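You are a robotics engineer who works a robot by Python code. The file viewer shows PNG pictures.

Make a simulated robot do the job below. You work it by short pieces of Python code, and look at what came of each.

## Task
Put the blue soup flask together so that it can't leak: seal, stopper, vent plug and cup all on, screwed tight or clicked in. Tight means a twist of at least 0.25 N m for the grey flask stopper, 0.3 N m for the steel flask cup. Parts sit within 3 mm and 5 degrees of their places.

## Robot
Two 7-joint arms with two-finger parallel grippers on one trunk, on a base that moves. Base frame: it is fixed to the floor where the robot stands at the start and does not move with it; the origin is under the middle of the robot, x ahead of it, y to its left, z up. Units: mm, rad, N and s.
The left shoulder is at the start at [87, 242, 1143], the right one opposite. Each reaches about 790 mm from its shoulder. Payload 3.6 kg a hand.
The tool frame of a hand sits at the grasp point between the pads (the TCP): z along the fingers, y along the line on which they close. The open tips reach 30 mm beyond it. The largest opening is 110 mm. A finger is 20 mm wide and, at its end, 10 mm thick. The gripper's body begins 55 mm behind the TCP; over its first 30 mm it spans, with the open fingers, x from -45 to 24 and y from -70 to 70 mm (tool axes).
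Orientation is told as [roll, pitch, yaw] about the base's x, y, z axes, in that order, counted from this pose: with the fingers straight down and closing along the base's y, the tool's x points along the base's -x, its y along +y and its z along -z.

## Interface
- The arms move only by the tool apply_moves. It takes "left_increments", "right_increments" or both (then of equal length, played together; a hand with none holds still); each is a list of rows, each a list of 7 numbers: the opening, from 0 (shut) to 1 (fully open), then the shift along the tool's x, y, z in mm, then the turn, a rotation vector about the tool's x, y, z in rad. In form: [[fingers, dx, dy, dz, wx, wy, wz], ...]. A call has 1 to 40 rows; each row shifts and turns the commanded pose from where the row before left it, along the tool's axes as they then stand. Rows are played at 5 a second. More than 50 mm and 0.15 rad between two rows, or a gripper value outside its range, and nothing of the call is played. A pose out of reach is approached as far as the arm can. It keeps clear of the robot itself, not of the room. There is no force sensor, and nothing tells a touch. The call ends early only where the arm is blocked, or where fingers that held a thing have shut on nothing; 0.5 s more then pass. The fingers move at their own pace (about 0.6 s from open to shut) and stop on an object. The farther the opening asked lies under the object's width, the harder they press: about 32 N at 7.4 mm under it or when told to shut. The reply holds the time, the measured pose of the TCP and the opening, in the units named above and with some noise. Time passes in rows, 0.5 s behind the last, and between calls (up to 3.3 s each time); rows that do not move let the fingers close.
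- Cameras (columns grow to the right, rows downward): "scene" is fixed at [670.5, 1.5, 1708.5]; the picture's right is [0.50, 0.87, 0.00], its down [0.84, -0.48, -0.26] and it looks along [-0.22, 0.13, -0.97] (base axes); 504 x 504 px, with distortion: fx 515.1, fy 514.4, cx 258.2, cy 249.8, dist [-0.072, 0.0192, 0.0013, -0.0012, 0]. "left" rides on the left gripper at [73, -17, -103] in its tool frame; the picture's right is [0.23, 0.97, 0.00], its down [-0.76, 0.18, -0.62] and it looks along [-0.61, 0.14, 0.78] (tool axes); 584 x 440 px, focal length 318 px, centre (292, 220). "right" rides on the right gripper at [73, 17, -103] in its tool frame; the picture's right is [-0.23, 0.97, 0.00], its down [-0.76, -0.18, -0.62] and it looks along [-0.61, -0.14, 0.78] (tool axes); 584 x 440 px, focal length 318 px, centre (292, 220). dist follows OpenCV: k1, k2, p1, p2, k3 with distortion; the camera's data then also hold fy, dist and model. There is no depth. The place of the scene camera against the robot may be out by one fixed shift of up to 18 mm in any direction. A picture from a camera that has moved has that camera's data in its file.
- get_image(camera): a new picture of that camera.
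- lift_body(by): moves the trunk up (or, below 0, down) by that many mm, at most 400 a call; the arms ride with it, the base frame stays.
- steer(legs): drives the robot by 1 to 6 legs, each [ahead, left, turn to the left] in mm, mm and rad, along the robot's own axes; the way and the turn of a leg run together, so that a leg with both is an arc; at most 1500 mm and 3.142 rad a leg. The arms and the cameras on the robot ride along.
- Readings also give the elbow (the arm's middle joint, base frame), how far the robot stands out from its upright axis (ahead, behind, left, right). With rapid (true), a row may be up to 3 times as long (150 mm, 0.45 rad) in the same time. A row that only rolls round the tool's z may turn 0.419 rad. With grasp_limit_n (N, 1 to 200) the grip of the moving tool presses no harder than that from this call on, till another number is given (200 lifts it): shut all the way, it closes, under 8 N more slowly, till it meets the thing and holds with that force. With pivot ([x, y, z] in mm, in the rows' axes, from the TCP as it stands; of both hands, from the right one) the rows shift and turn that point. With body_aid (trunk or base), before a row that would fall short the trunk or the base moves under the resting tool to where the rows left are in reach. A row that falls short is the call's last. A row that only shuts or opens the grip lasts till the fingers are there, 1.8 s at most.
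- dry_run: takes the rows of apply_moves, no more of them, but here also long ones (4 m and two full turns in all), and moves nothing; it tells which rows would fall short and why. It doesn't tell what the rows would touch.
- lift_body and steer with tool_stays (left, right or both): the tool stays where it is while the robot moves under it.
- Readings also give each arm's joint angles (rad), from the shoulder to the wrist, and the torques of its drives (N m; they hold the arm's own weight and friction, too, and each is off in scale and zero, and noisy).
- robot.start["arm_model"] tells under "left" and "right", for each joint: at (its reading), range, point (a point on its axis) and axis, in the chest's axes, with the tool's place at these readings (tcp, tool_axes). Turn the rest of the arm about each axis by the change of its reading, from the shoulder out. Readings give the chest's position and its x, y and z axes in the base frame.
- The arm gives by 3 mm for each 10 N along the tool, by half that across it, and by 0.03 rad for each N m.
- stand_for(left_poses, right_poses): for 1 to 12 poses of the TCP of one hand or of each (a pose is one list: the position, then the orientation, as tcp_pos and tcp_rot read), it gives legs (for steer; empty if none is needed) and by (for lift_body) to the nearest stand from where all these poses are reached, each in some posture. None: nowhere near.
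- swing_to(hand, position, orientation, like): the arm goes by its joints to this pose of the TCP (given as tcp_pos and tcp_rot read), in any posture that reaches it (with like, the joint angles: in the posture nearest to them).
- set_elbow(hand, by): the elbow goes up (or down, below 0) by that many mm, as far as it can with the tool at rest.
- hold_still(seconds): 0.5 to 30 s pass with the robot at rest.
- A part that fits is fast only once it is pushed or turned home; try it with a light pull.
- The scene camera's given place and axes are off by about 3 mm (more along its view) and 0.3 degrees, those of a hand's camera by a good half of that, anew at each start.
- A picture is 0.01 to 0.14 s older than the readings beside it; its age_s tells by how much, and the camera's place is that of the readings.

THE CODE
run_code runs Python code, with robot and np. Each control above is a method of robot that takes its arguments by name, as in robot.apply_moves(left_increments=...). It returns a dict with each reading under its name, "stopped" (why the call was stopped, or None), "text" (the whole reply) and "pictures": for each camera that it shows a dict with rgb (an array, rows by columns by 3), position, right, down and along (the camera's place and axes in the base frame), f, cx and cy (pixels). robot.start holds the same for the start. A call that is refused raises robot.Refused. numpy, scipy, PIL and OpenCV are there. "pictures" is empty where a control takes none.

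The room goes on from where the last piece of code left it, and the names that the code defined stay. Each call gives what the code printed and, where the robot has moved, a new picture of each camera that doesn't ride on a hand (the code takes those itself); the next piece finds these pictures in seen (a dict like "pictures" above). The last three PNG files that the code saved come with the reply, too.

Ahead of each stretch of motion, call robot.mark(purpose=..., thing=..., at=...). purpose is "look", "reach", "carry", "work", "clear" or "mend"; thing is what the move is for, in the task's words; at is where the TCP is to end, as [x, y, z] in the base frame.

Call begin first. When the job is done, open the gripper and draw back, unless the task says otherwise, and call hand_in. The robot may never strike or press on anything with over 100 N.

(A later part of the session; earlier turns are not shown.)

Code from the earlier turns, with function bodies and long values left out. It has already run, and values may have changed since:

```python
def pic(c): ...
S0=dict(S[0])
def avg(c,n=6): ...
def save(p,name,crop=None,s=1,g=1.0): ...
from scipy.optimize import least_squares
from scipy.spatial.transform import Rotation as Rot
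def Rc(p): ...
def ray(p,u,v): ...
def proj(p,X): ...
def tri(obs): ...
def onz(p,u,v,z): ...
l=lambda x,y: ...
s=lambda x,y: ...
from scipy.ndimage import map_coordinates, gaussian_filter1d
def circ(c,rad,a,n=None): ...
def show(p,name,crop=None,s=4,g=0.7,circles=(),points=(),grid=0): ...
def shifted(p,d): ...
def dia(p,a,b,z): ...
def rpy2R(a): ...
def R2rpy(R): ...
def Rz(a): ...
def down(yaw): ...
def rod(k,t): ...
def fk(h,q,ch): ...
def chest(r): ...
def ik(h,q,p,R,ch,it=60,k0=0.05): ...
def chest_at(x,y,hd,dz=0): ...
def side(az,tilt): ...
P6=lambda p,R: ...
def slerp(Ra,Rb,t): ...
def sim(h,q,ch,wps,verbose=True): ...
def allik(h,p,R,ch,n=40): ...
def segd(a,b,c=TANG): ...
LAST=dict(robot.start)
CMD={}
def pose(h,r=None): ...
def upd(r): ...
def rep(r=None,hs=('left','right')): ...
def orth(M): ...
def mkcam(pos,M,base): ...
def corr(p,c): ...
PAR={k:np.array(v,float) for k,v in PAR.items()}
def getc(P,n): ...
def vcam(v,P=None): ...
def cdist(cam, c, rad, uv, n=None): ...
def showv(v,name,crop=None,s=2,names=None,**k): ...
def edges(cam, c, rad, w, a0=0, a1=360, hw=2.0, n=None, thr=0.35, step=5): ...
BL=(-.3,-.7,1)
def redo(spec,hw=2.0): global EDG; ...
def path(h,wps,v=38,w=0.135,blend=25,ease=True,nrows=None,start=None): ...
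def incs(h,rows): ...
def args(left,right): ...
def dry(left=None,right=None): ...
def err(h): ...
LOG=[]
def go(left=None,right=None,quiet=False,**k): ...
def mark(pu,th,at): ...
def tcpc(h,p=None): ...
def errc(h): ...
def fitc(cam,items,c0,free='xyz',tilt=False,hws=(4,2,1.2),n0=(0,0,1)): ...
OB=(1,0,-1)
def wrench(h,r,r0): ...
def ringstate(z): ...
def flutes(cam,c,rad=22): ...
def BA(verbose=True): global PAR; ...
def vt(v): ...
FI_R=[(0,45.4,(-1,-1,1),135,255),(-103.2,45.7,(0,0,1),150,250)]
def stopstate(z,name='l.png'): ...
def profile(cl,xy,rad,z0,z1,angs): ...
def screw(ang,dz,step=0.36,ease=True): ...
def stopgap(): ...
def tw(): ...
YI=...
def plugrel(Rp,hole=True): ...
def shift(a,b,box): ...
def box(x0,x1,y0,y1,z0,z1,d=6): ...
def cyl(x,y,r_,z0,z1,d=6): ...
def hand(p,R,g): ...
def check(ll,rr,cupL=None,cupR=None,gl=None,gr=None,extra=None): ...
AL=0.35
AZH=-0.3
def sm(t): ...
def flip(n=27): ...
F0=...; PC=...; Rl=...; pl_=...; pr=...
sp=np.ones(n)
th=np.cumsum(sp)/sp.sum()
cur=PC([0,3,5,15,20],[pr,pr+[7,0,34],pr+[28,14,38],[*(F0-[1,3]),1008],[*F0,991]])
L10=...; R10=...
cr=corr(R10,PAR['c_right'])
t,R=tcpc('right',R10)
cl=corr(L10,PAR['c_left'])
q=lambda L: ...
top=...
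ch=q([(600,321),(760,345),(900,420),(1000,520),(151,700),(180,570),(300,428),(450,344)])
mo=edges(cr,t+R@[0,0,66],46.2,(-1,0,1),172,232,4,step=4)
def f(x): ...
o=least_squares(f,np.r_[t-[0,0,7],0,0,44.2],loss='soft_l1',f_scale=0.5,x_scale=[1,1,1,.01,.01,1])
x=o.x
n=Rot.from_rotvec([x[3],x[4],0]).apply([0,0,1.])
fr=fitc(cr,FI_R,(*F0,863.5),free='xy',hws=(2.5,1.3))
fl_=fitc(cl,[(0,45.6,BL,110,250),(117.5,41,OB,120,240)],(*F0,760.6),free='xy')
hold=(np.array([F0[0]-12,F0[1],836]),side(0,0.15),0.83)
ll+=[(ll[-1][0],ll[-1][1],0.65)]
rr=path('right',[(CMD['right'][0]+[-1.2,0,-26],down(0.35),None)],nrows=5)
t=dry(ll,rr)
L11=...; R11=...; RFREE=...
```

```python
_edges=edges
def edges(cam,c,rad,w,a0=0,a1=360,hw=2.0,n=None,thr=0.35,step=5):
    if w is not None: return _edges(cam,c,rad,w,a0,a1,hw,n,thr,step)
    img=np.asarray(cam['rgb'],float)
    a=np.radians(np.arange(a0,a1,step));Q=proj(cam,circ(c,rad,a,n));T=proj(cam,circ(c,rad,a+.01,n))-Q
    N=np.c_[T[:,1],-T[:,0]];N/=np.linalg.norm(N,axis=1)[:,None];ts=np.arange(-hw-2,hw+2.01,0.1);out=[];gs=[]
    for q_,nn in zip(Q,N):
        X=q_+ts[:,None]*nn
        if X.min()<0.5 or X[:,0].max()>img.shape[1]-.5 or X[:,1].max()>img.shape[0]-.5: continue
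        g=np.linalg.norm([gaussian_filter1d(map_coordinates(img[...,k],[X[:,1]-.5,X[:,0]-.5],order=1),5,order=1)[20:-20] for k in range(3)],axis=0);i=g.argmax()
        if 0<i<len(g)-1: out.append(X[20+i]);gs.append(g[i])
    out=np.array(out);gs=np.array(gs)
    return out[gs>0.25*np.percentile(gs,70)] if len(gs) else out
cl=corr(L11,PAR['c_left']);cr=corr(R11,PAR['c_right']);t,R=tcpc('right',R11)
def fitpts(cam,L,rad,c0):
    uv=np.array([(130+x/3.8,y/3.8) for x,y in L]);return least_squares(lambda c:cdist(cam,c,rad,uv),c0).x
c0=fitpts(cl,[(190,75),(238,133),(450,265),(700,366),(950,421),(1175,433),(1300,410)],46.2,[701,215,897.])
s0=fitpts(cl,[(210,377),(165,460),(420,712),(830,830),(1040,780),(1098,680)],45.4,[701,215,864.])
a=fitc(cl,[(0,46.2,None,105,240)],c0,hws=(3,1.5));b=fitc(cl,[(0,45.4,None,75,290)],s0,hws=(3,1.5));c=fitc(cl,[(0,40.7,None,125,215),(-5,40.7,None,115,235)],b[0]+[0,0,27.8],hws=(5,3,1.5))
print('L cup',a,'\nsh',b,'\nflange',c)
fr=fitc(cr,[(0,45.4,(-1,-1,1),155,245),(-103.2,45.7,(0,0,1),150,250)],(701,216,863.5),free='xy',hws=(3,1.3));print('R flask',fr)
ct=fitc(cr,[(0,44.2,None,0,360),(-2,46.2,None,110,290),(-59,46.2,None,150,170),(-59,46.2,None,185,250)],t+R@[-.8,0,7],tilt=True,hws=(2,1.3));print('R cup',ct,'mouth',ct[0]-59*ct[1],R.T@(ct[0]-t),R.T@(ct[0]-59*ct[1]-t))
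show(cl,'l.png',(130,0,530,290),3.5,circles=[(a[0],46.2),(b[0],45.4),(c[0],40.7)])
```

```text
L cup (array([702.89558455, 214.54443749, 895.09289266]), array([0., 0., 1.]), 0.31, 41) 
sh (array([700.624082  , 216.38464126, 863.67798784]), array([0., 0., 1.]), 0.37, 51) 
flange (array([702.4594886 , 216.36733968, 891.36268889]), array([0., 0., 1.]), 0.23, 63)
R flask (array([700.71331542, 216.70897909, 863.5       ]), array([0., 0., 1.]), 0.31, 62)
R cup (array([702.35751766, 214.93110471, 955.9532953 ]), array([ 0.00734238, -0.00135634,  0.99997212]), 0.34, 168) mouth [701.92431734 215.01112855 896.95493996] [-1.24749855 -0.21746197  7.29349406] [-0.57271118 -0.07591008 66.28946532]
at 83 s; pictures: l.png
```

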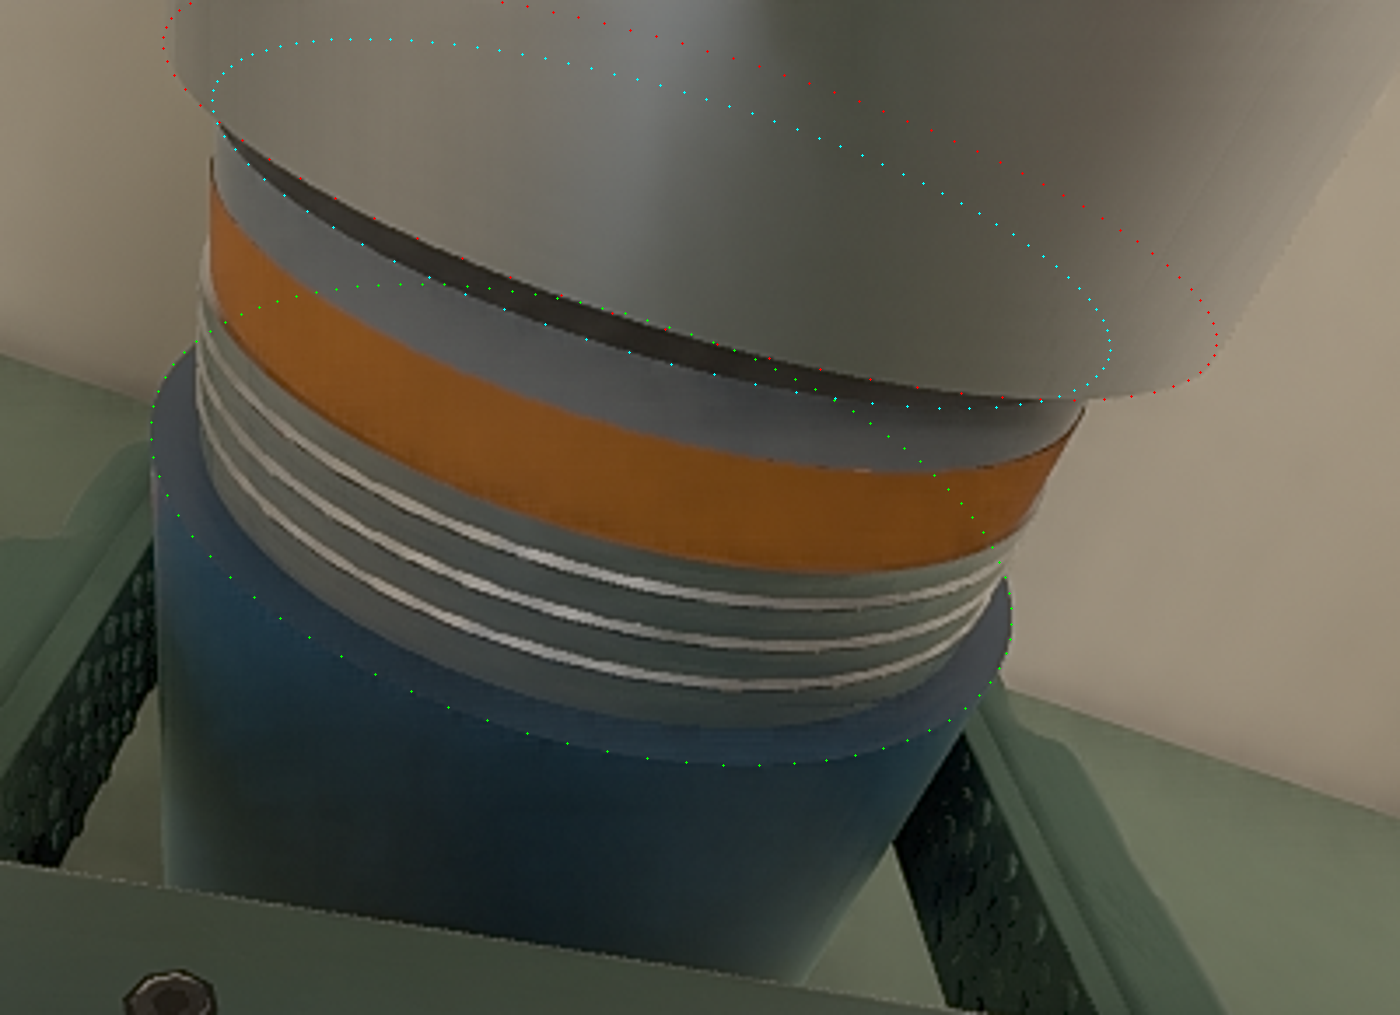

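```python
CL11=corr(L11,PAR['c_left'])
def cupgap(name='l.png'):
    cl=corr(avg('left',4),PAR['c_left'])
    for k in('position','right','down','along'): cl[k]=CL11[k]
    profile(cl,(701.6,216.4),46.2,859,882,(150,180,210));save(cl,name,(130,0,530,290),3,0.7);return cl
p=CMD['right'][0]+[-0.7,1.7,0];R=CMD['right'][1];g=CMD['right'][2]
mark('carry','steel flask cup',p-[0,0,26])
r=go(right=[(p-[0,0,z],R,g) for z in(1,3,6.5,10.5,14.5,18,21)]);w=wrench('right',r,RFREE);print(w,errc('right'))
cl=cupgap()
```

```text
t 84.7 stopped None
  right [700.1, 216.5, 945.2] [-0.004, -0.004, 0.35] w 90.3 elb [558.7, -29.9, 1187.7] 
    q [1.93, -0.005, -1.876, 1.189, -1.78, 1.618, -2.808] tau [15.6, -0.6, 6.3, -3.66, 0.03, 0.08, 0.25]
    err [1.8 2.2 1.2] [-0.002 -0.005 -0.   ]
[-0.  -0.5  0.9] (array([ 1.6,  2.7, -0.1]), array([ 0.0008, -0.0063, -0.0008]))
150 [((867.7), (7.1)), ((871.0), (2.7)), ((871.5), (20.0)), ((872.5), (17.4)), ((873.1), (1.0)), ((874.6), (0.9)), ((875.0), (10.2)), ((875.5), (3.8))]
180 [((863.5), (1.6)), ((867.1), (3.0)), ((870.5), (1.9)), ((871.0), (23.0)), ((871.9), (21.9)), ((872.5), (1.1)), ((873.5), (1.0)), ((874.3), (2.9)), ((874.8), (3.7)), ((875.5), (4.2))]
210 [((863.7), (1.7)), ((869.8), (1.3)), ((870.5), (1.9)), ((872.0), (1.4)), ((873.5), (9.2)), ((874.4), (5.2)), ((874.8), (6.2)), ((875.8), (1.4))]
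at 85 s; pictures: scene, l.png
```

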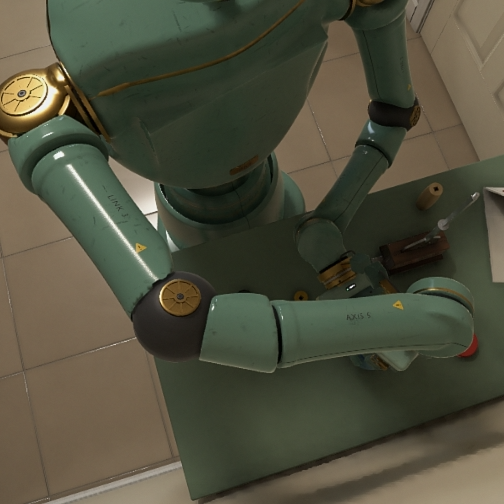

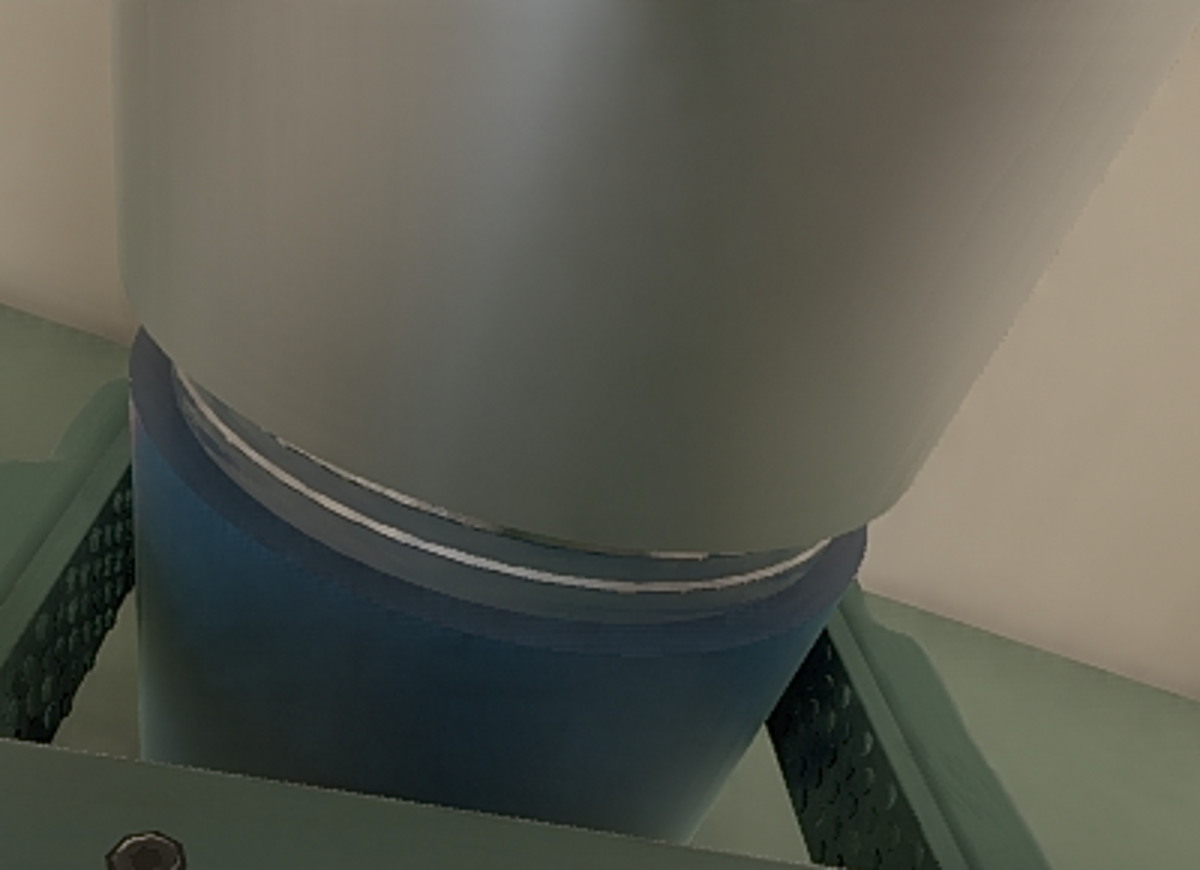

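```python
p=CMD['right'][0].copy();R=CMD['right'][1];g=CMD['right'][2]
r=go(right=[(p-[0,0,z],R,g) for z in(2.3,4.2)]);w=wrench('right',r,RFREE);print(w,errc('right'))
cl=cupgap()
```

```text
t 85.5 stopped None
  right [700.0, 216.3, 940.0] [0.002, -0.007, 0.349] w 90.3 elb [559.9, -32.5, 1188.0] 
    q [1.922, 0.0, -1.878, 1.194, -1.782, 1.607, -2.805] tau [15.19, 0.26, 5.67, -3.95, -0.05, 0.5, 0.17]
    err [1.7 2.  0.2] [ 0.004 -0.006 -0.001]
[0.8 2.4 0.8] (array([1.5, 1.6, 0.3]), array([ 0.0032, -0.0045, -0.0002]))
150 [((863.4), (1.1)), ((867.6), (5.8)), ((871.0), (3.3)), ((871.5), (8.5))]
180 [((863.3), (1.2)), ((867.0), (3.4)), ((870.4), (2.6)), ((870.9), (9.1)), ((871.5), (3.4))]
210 [((863.4), (1.0)), ((869.8), (1.7)), ((870.5), (2.5)), ((871.5), (2.8))]
at 85 s; pictures: scene, l.png
```

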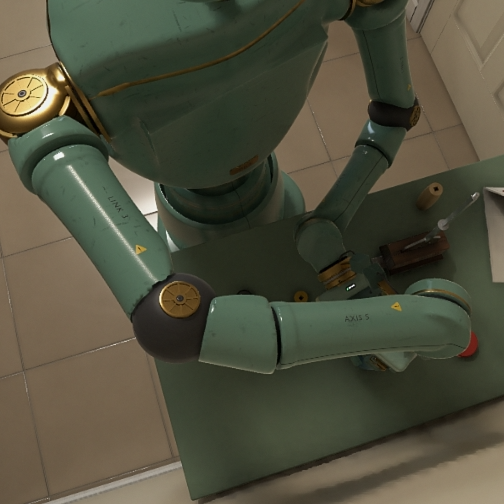

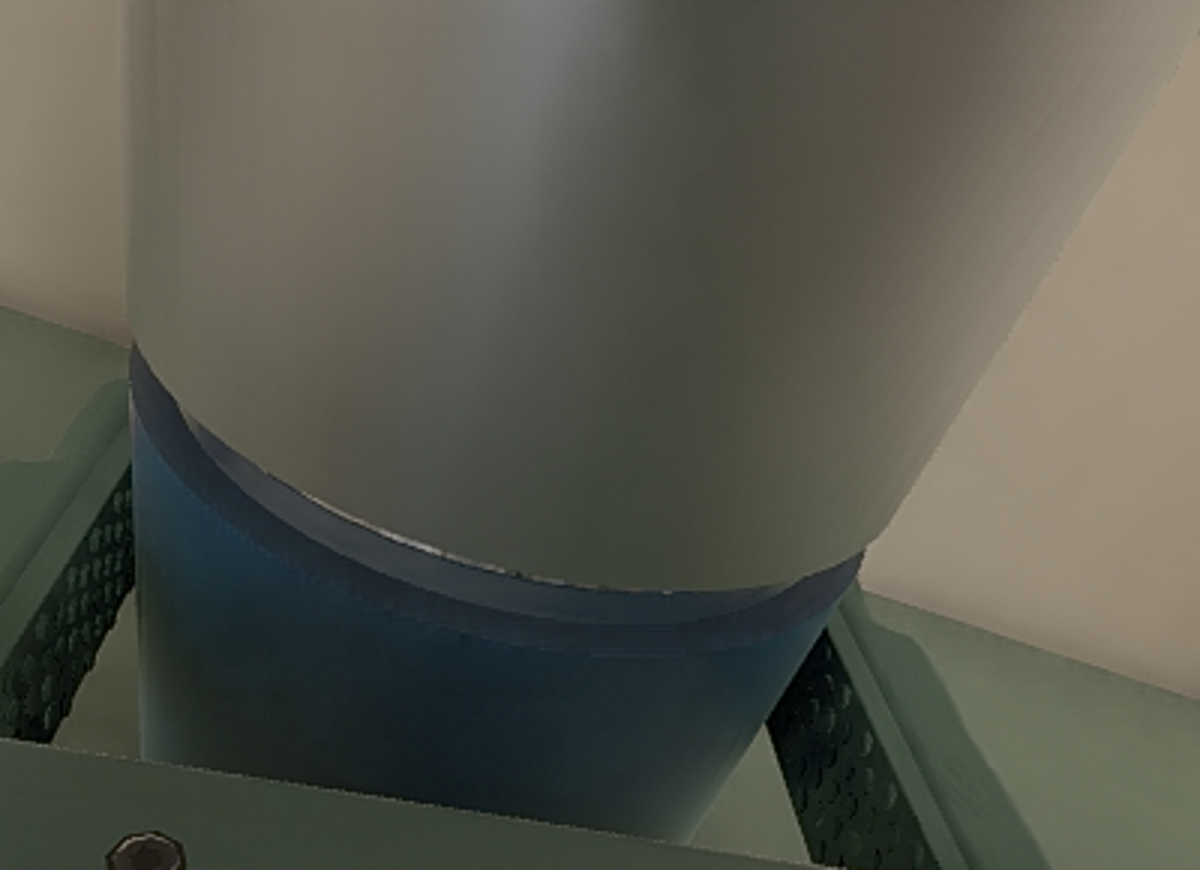

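```python
p,R,g=CMD['right'];first=(p+[0,0.4,-1.6],R,g)
rows=[first]+[(a+[0,0.4,-1.6],b,c) for a,b,c in screw(3.0,2.0)]
mark('work','steel flask cup',p-[0,0,8])
r=go(right=rows);print(errc('right'));tw();cl=cupgap();save(avg('right',3),'r.png',(140,0,450,290),3,0.7)
```

```text
t 88.2 stopped None
  right [700.4, 217.5, 939.8] [0.002, -0.002, -2.651] w 90.3 elb [564.9, -37.3, 1153.5] 
    q [1.805, 0.016, -1.698, 1.178, -2.032, 1.778, 0.14] tau [13.77, -2.22, 5.8, -1.9, 0.2, 0.09, 0.25]
    err [2.1 2.8 3.6] [-0.003  0.001 -0.001]
(array([1.6, 1.4, 1.5]), array([-0.0022,  0.0002, -0.0004]))
  tau7 0.25 yawerr -0.001 -0.0004 w 90.3 left [7.08, -0.38, 1.65, 4.42, -0.32, -0.18, -0.03] [3.142, -3.142]
150 [((863.4), (1.3)), ((867.6), (5.3)), ((869.6), (5.9))]
180 [((867.0), (2.8)), ((869.6), (4.6))]
210 [((863.5), (0.9)), ((869.7), (8.6))]
at 88 s; pictures: scene, l.png, r.png
```

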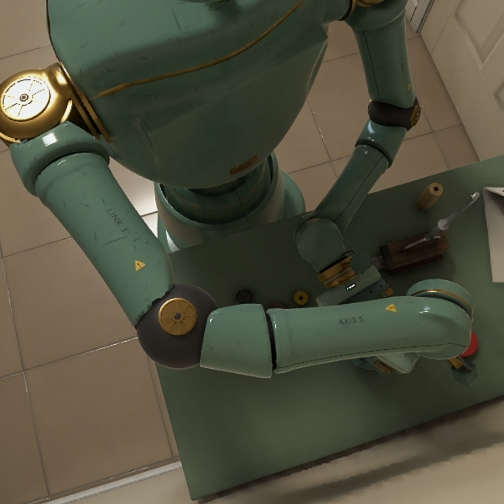

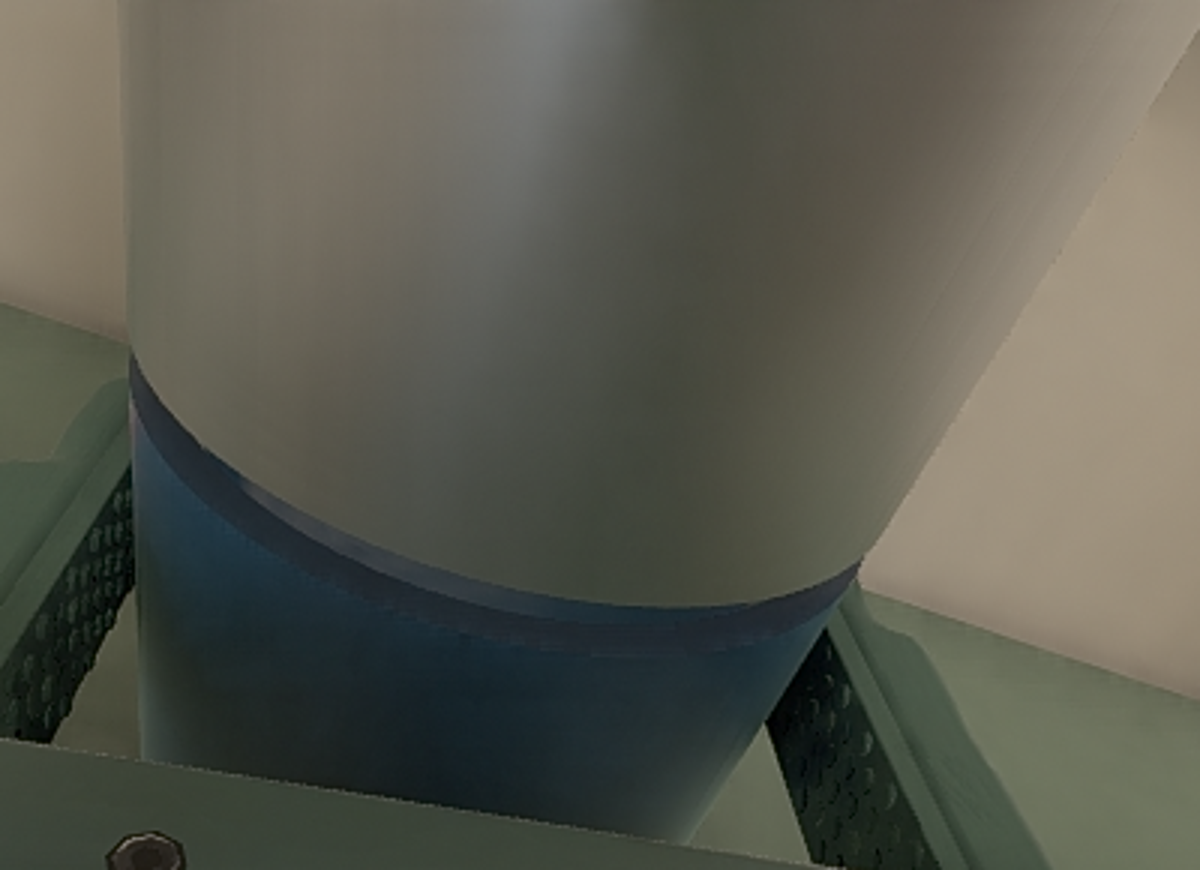

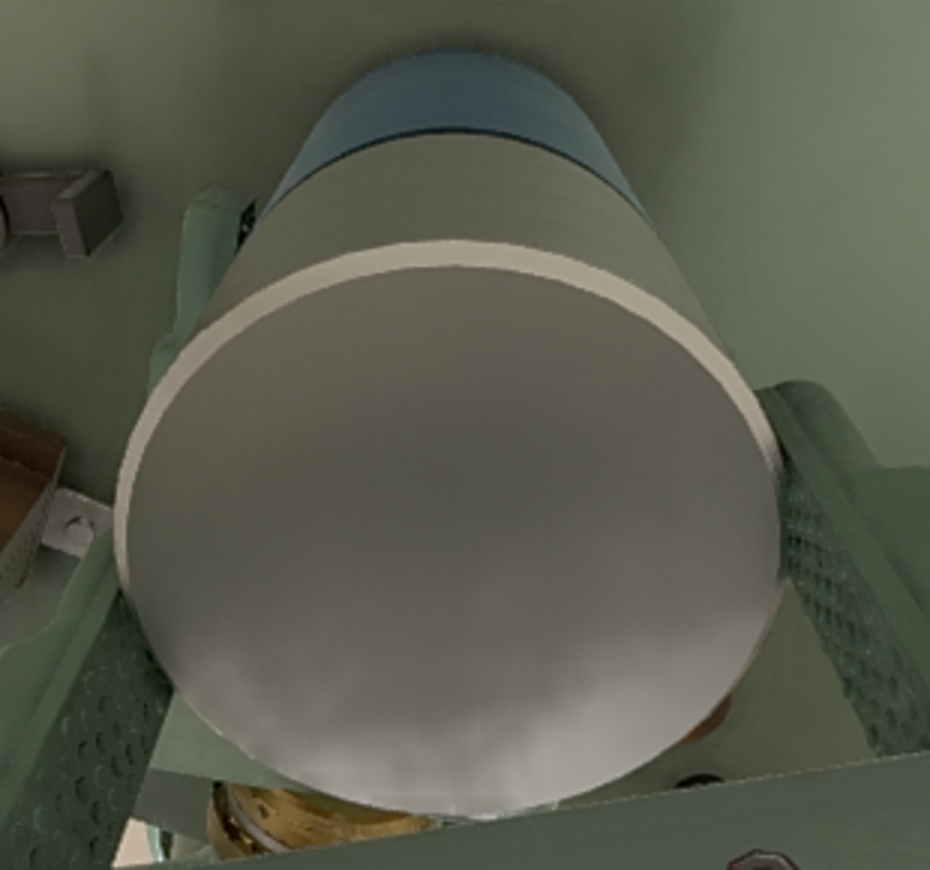

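```python
rows=screw(3.0,1.9);t=dry(right=rows)
if 'every row' not in t: rows=screw(2.85,1.8);t=dry(right=rows)
assert 'every row' in t
r=go(right=rows,quiet=True);tw();cupgap()
assert abs(r['right_joint torques'][6]-0.22)<0.2
p,R,g=CMD['right']
r=go(right=[(p+[0,0,1],R,0.93)],quiet=True);print(r['right_width'],err('right'))
rows=screw(-6.02,0,step=0.41);t=dry(right=rows)
if 'every row' not in t: rows=screw(-5.76,0,step=0.41);t=dry(right=rows)
assert 'every row' in t
rows+=[(rows[-1][0],rows[-1][1],0.65)]
r=go(right=rows,grasp_limit_n=12);tw();cupgap()
for a in (3.55,1.55):
    r=go(right=screw(a,a*0.7),quiet=True);tw();cupgap()
    if abs(r['right_joint torques'][6]-0.22)>0.15: break
```

```text
dry 0 10 every row is in reach
  tau7 0.3 yawerr -0.004 -0.006 w 90.3 left [7.92, -0.82, 1.92, 4.4, -0.32, -0.19, 0.14] [0.175, -6.109]
150 [((863.4), (1.9)), ((867.0), (0.9)), ((867.7), (11.2)), ((868.3), (1.0))]
180 [((867.0), (5.0)), ((867.7), (2.6))]
210 [((867.8), (8.8))]
102.5 (array([ 2.1,  0.2, -0.1]), array([ 0.001, -0.004, -0.001]))
dry 0 16 every row is in reach
t 96.5 stopped None
  right [699.2, 217.1, 935.1] [0.0, -0.004, 0.366] w 91.1 elb [561.6, -30.6, 1186.7] 
    q [1.92, -0.009, -1.892, 1.187, -1.772, 1.597, -2.819] tau [16.62, -1.15, 7.28, -2.85, 0.36, 0.0, 0.21]
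    err [ 0.9  2.4 -0.2] [ 0.001 -0.004 -0.004]
  tau7 0.21 yawerr -0.004 -0.0033 w 91.1 left [7.99, -1.4, 1.67, 4.26, -0.51, 0.0, -0.02] [6.109, -0.175]
150 [((863.5), (1.9)), ((867.0), (0.9)), ((867.7), (12.7)), ((868.3), (1.2))]
180 [((867.0), (5.2)), ((867.7), (3.3))]
210 [((867.1), (1.1)), ((867.8), (10.0))]
  tau7 0.28 yawerr -0.003 -0.0047 w 91.1 left [7.23, -0.85, 2.05, 4.44, -0.33, -0.32, -0.03] [2.618, -3.665]
150 [((863.5), (2.8)), ((864.8), (1.0)), ((865.5), (11.8)), ((866.1), (1.0))]
180 [((863.5), (1.5)), ((865.5), (8.5))]
210 [((865.6), (6.7))]
  tau7 0.29 yawerr -0.001 -0.002 w 91.1 left [7.24, -0.89, 1.67, 4.75, -0.52, 0.08, 0.08] [1.047, -5.236]
150 [((863.5), (2.6)), ((864.5), (11.5)), ((865.2), (1.2))]
180 [((863.8), (1.1)), ((864.5), (8.3)), ((865.0), (1.2))]
210 [((863.6), (1.3)), ((864.6), (8.0))]
at 101 s; pictures: scene, l.png
```

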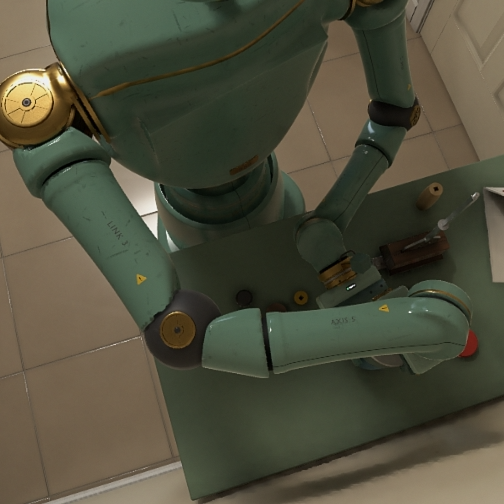

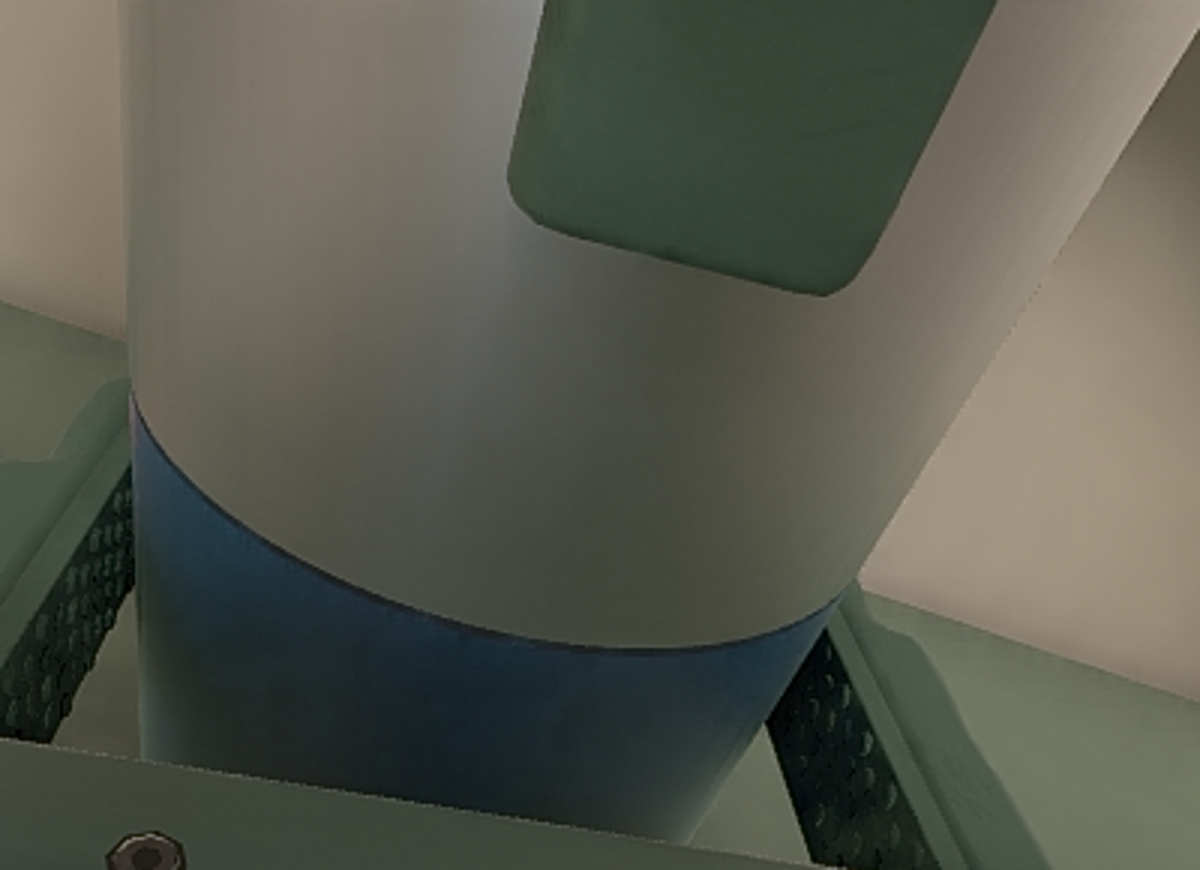

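```python
p,R,g=CMD['right']
r=go(right=[(p,R,0.93)],quiet=True)
rows=screw(-np.pi/2,0,step=0.41);rows+=[(rows[-1][0],rows[-1][1],0.65)]
r=go(right=rows,grasp_limit_n=20,quiet=True);tw()
tot=0
for a in [1.3]+[0.12]*8:
    r=go(right=screw(a,0.6*a,step=0.3,ease=a>1),quiet=True);tot+=a;print(round(tot,2),end='');tw()
    if abs(r['right_joint torques'][6]-0.22)>0.25: break
cl=cupgap()
```

```text
tau7 0.27 yawerr -0.002 -0.004 w 90.8 left [7.52, -0.93, 1.27, 5.25, -0.47, -0.12, -0.04] [2.618, -3.665]
1.3  tau7 0.67 yawerr 0.008 0.0074 w 90.7 left [7.1, -0.38, 2.08, 4.61, -0.5, -0.6, 0.09] [1.396, -4.887]
150 [((863.2), (2.5)), ((863.8), (10.2))]
180 [((863.2), (1.8)), ((863.7), (10.0)), ((864.3), (1.1))]
210 [((863.2), (1.4)), ((863.9), (8.2))]
at 106 s; pictures: scene, l.png
```

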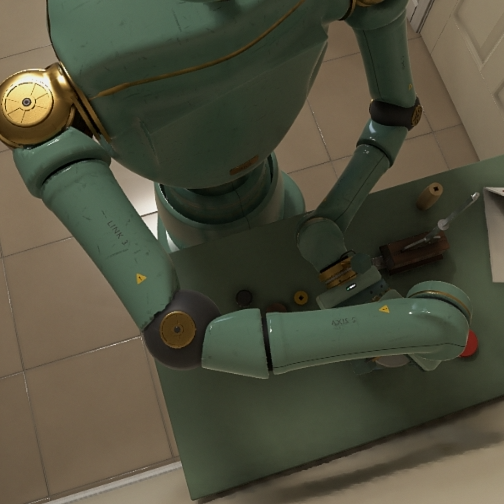

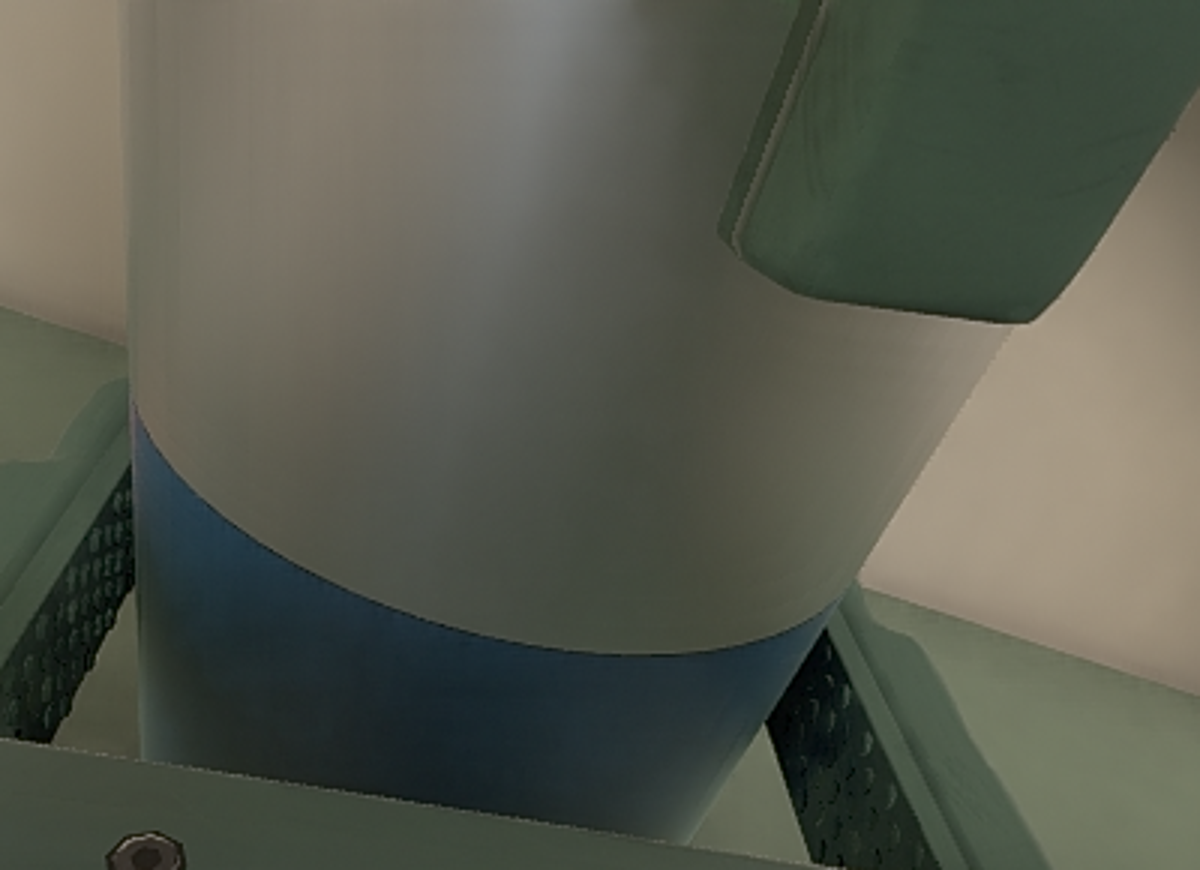

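```python
r=go(right=screw(0.06,0.03,ease=False));tw();print(err('left'));cl=cupgap()
```

```text
t 106.3 stopped None
  right [699.9, 215.1, 933.0] [0.004, 0.001, 1.779] w 90.7 elb [564.1, -36.4, 1117.3] 
    q [1.665, 0.019, -1.496, 1.173, -2.325, 1.962, 1.899] tau [15.61, -1.6, 5.82, -1.24, -0.16, 0.19, 0.7]
    err [1.6 0.4 2.1] [-0.002  0.004  0.015]
  tau7 0.7 yawerr 0.015 0.0154 w 90.7 left [7.26, -0.2, 1.99, 4.6, -0.57, -0.55, 0.12] [1.222, -5.061]
(array([-0. ,  0.8,  2. ]), array([ 0.   , -0.002, -0.013]))
150 [((863.2), (2.5)), ((863.8), (9.9)), ((864.4), (1.0))]
180 [((863.2), (2.0)), ((863.7), (7.4))]
210 [((863.2), (1.5)), ((863.9), (8.5)), ((864.5), (0.9))]
at 106 s; pictures: scene, l.png
```

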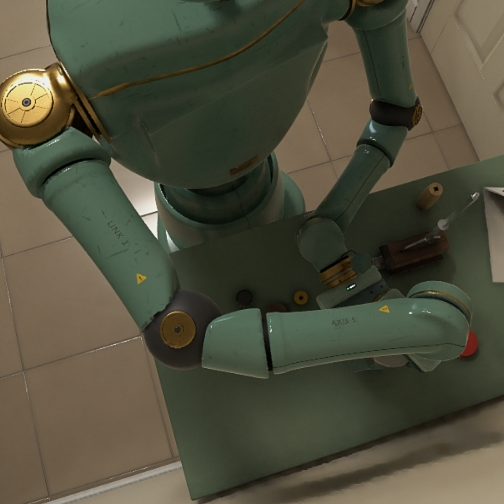

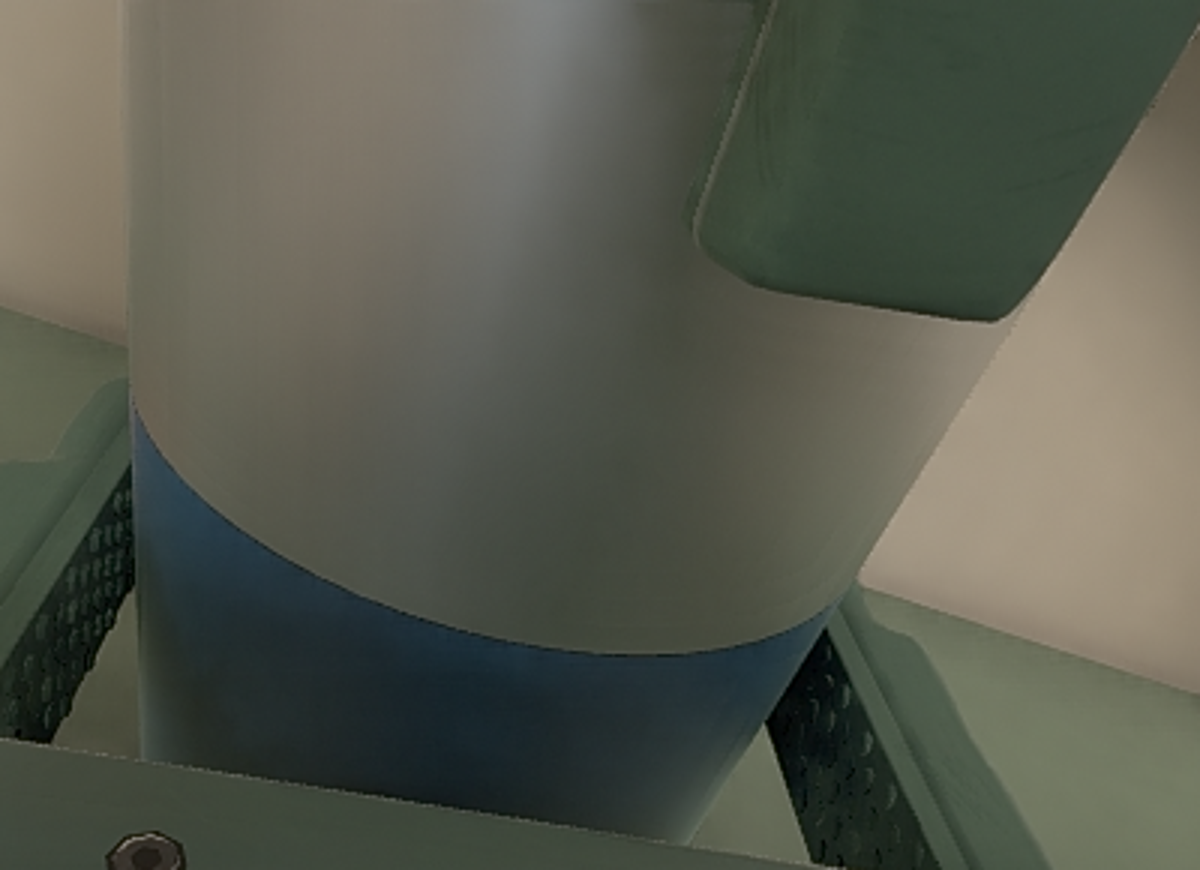

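```python
r=go(right=screw(0.06,0.03,ease=False));tw();print(err('left'));cl=cupgap()
```

```text
t 106.9 stopped None
  right [699.8, 215.1, 932.9] [0.004, -0.002, 1.717] w 90.7 elb [563.9, -37.8, 1116.0] 
    q [1.66, 0.021, -1.485, 1.176, -2.334, 1.965, 1.958] tau [14.64, -1.8, 6.72, -0.96, 0.04, 0.27, 0.72]
    err [1.5 0.4 2. ] [0.001 0.004 0.013]
  tau7 0.72 yawerr 0.013 0.0142 w 90.7 left [7.13, -0.12, 2.24, 4.43, -0.54, -0.63, 0.12] [1.222, -5.061]
(array([-0.1,  0.8,  2. ]), array([ 0.   , -0.002, -0.015]))
150 [((863.2), (2.0)), ((863.7), (8.8))]
180 [((863.2), (1.5)), ((863.7), (6.5))]
210 [((863.0), (1.0)), ((863.8), (6.2))]
at 107 s; pictures: scene, l.png
```

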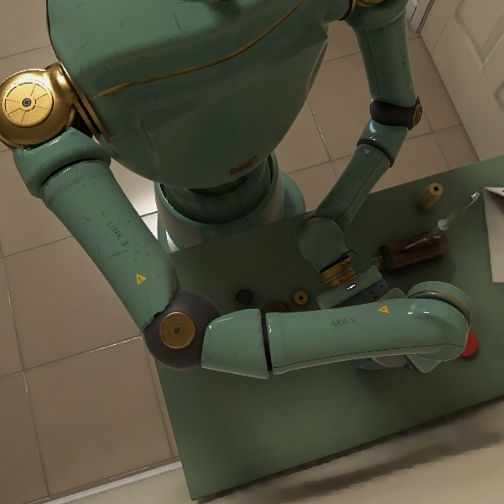

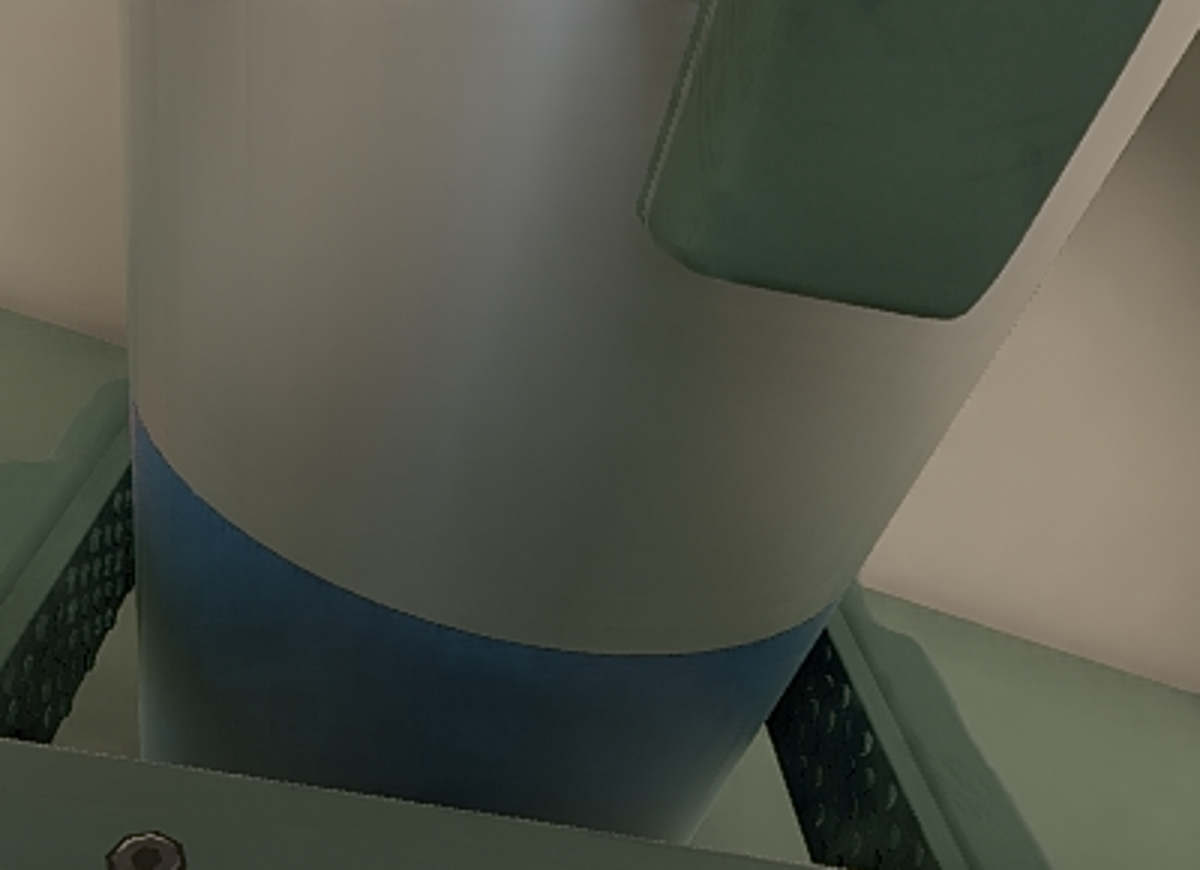

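```python
print([ (l_['left_width'],l_['right_width']) for l_ in LOG[-7:]])
for i in range(3):
    r=go(right=screw(0.06,0.03,ease=False),quiet=True);tw();print(err('left'),r['left_width']);cl=cupgap()
    if r['right_joint torques'][6]-0.22>0.72: break
```

```text
[(90.4, 91.1), (90.4, 91.1), (90.4, 102.0), (90.4, 90.8), (90.4, 90.7), (90.4, 90.7), (90.4, 90.7)]
  tau7 0.76 yawerr 0.02 0.0189 w 90.7 left [7.52, -0.49, 2.19, 4.22, -0.49, -0.72, 0.08] [1.222, -5.061]
(array([-0.2,  0.8,  2. ]), array([-0.   , -0.004, -0.016])) 90.4
150 [((863.1), (1.7)), ((863.7), (9.2))]
180 [((863.1), (1.3)), ((863.6), (8.4)), ((864.2), (1.0))]
210 [((863.0), (1.0)), ((863.7), (6.8))]
  tau7 0.94 yawerr 0.023 0.0219 w 90.7 left [7.3, 0.13, 2.38, 4.36, -0.42, -0.63, 0.15] [1.047, -5.236]
(array([-0.3,  0.7,  2. ]), array([ 0.   , -0.002, -0.021])) 90.4
150 [((863.1), (1.5)), ((863.7), (9.0))]
180 [((863.0), (1.1)), ((863.6), (7.9))]
210 [((863.7), (6.0))]
  tau7 1.01 yawerr 0.021 0.0236 w 91.1 left [7.28, -0.17, 2.89, 3.99, -0.49, -0.97, 0.17] [1.047, -5.236]
(array([-0.7,  1.8,  2.4]), array([ 0.   , -0.004, -0.024])) 90.4
150 [((863.2), (1.7)), ((863.7), (8.9)), ((864.3), (0.9))]
180 [((863.7), (7.7))]
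210 [((863.1), (1.0)), ((863.8), (7.0)), ((864.5), (1.0))]
at 109 s; pictures: scene, l.png
```

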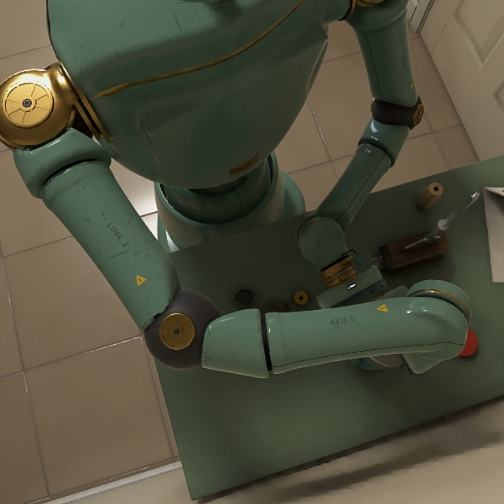

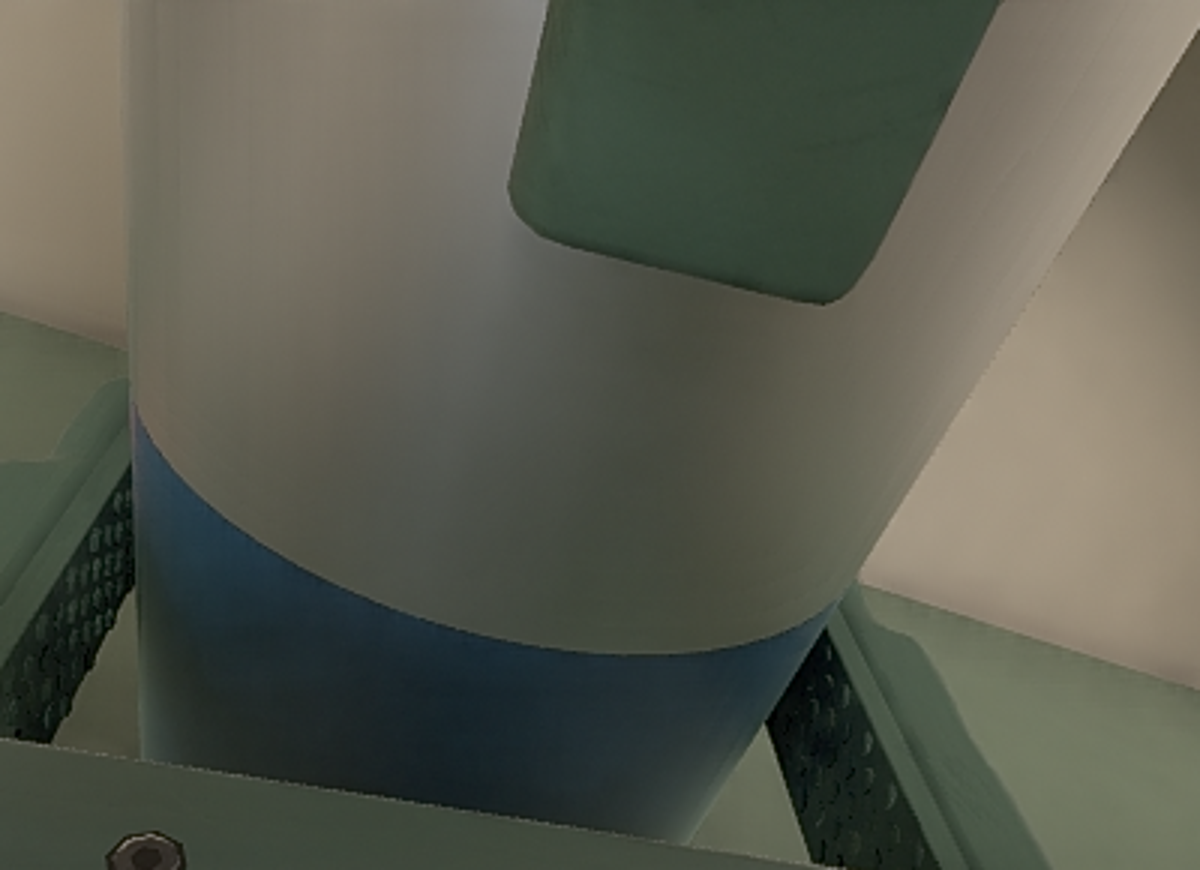

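```python
p,R,g=CMD['right'];pl_,Rl,gl=CMD['left']
mark('clear','steel flask cup',(600,40,1050))
r=go(right=[(p,R@Rz(-0.025),g),(p,R@Rz(-0.025),0.95)],quiet=True)
r=go(left=[(pl_,Rl,1.0)],quiet=True);print(r['left_width'],r['right_width'],r['right_joint torques'])
ll=path('left',[((605,pl_[1]+2,843),None,None),((545,240,866),side(-0.18,0.0),None)],v=30)
rr=path('right',[(p+[0,0,62],None,1.0),((670,150,1035),None,None),((600,20,1060),None,None)],v=32,blend=22)
t=dry(ll,rr)
if 'every row' in t:
    r=go(ll,rr)
    LF=avg('left');SF=avg('scene',8);save(LF,'l.png',None,2,0.7)
    save(np.hstack([S0['rgb'][160:460,160:504],SF['rgb'][160:460,160:504]]),'s.png',None,2.2,0.7)
```

```text
109.8 105.2 [15.92, -2.23, 6.65, -0.66, -0.05, 0.08, 0.18]
dry 7 11 every row is in reach
t 113.0 stopped None
  left [546.6, 241.8, 864.6] [-3.028, 1.568, -0.066] w 109.8 elb [285.1, 557.3, 866.0] 
    q [0.342, 0.557, -1.319, 2.168, -0.864, -1.382, -1.269] tau [3.51, 0.87, 1.37, 5.65, -0.7, -0.29, 0.02]
  right [602.0, 21.4, 1059.3] [-0.002, -0.002, 1.543] w 109.9 elb [512.1, -242.3, 1178.9] 
    q [1.873, 0.709, -1.351, 1.993, -2.183, 2.26, 2.126] tau [12.54, -1.31, 6.81, -2.65, 0.0, 0.17, 0.23]
    err [ 1.6  1.8 -1.4] [-0.    -0.003  0.   ]
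    err [ 2.   1.4 -0.7] [ 0.002 -0.002 -0.006]
at 113 s; pictures: scene, l.png, s.png
```

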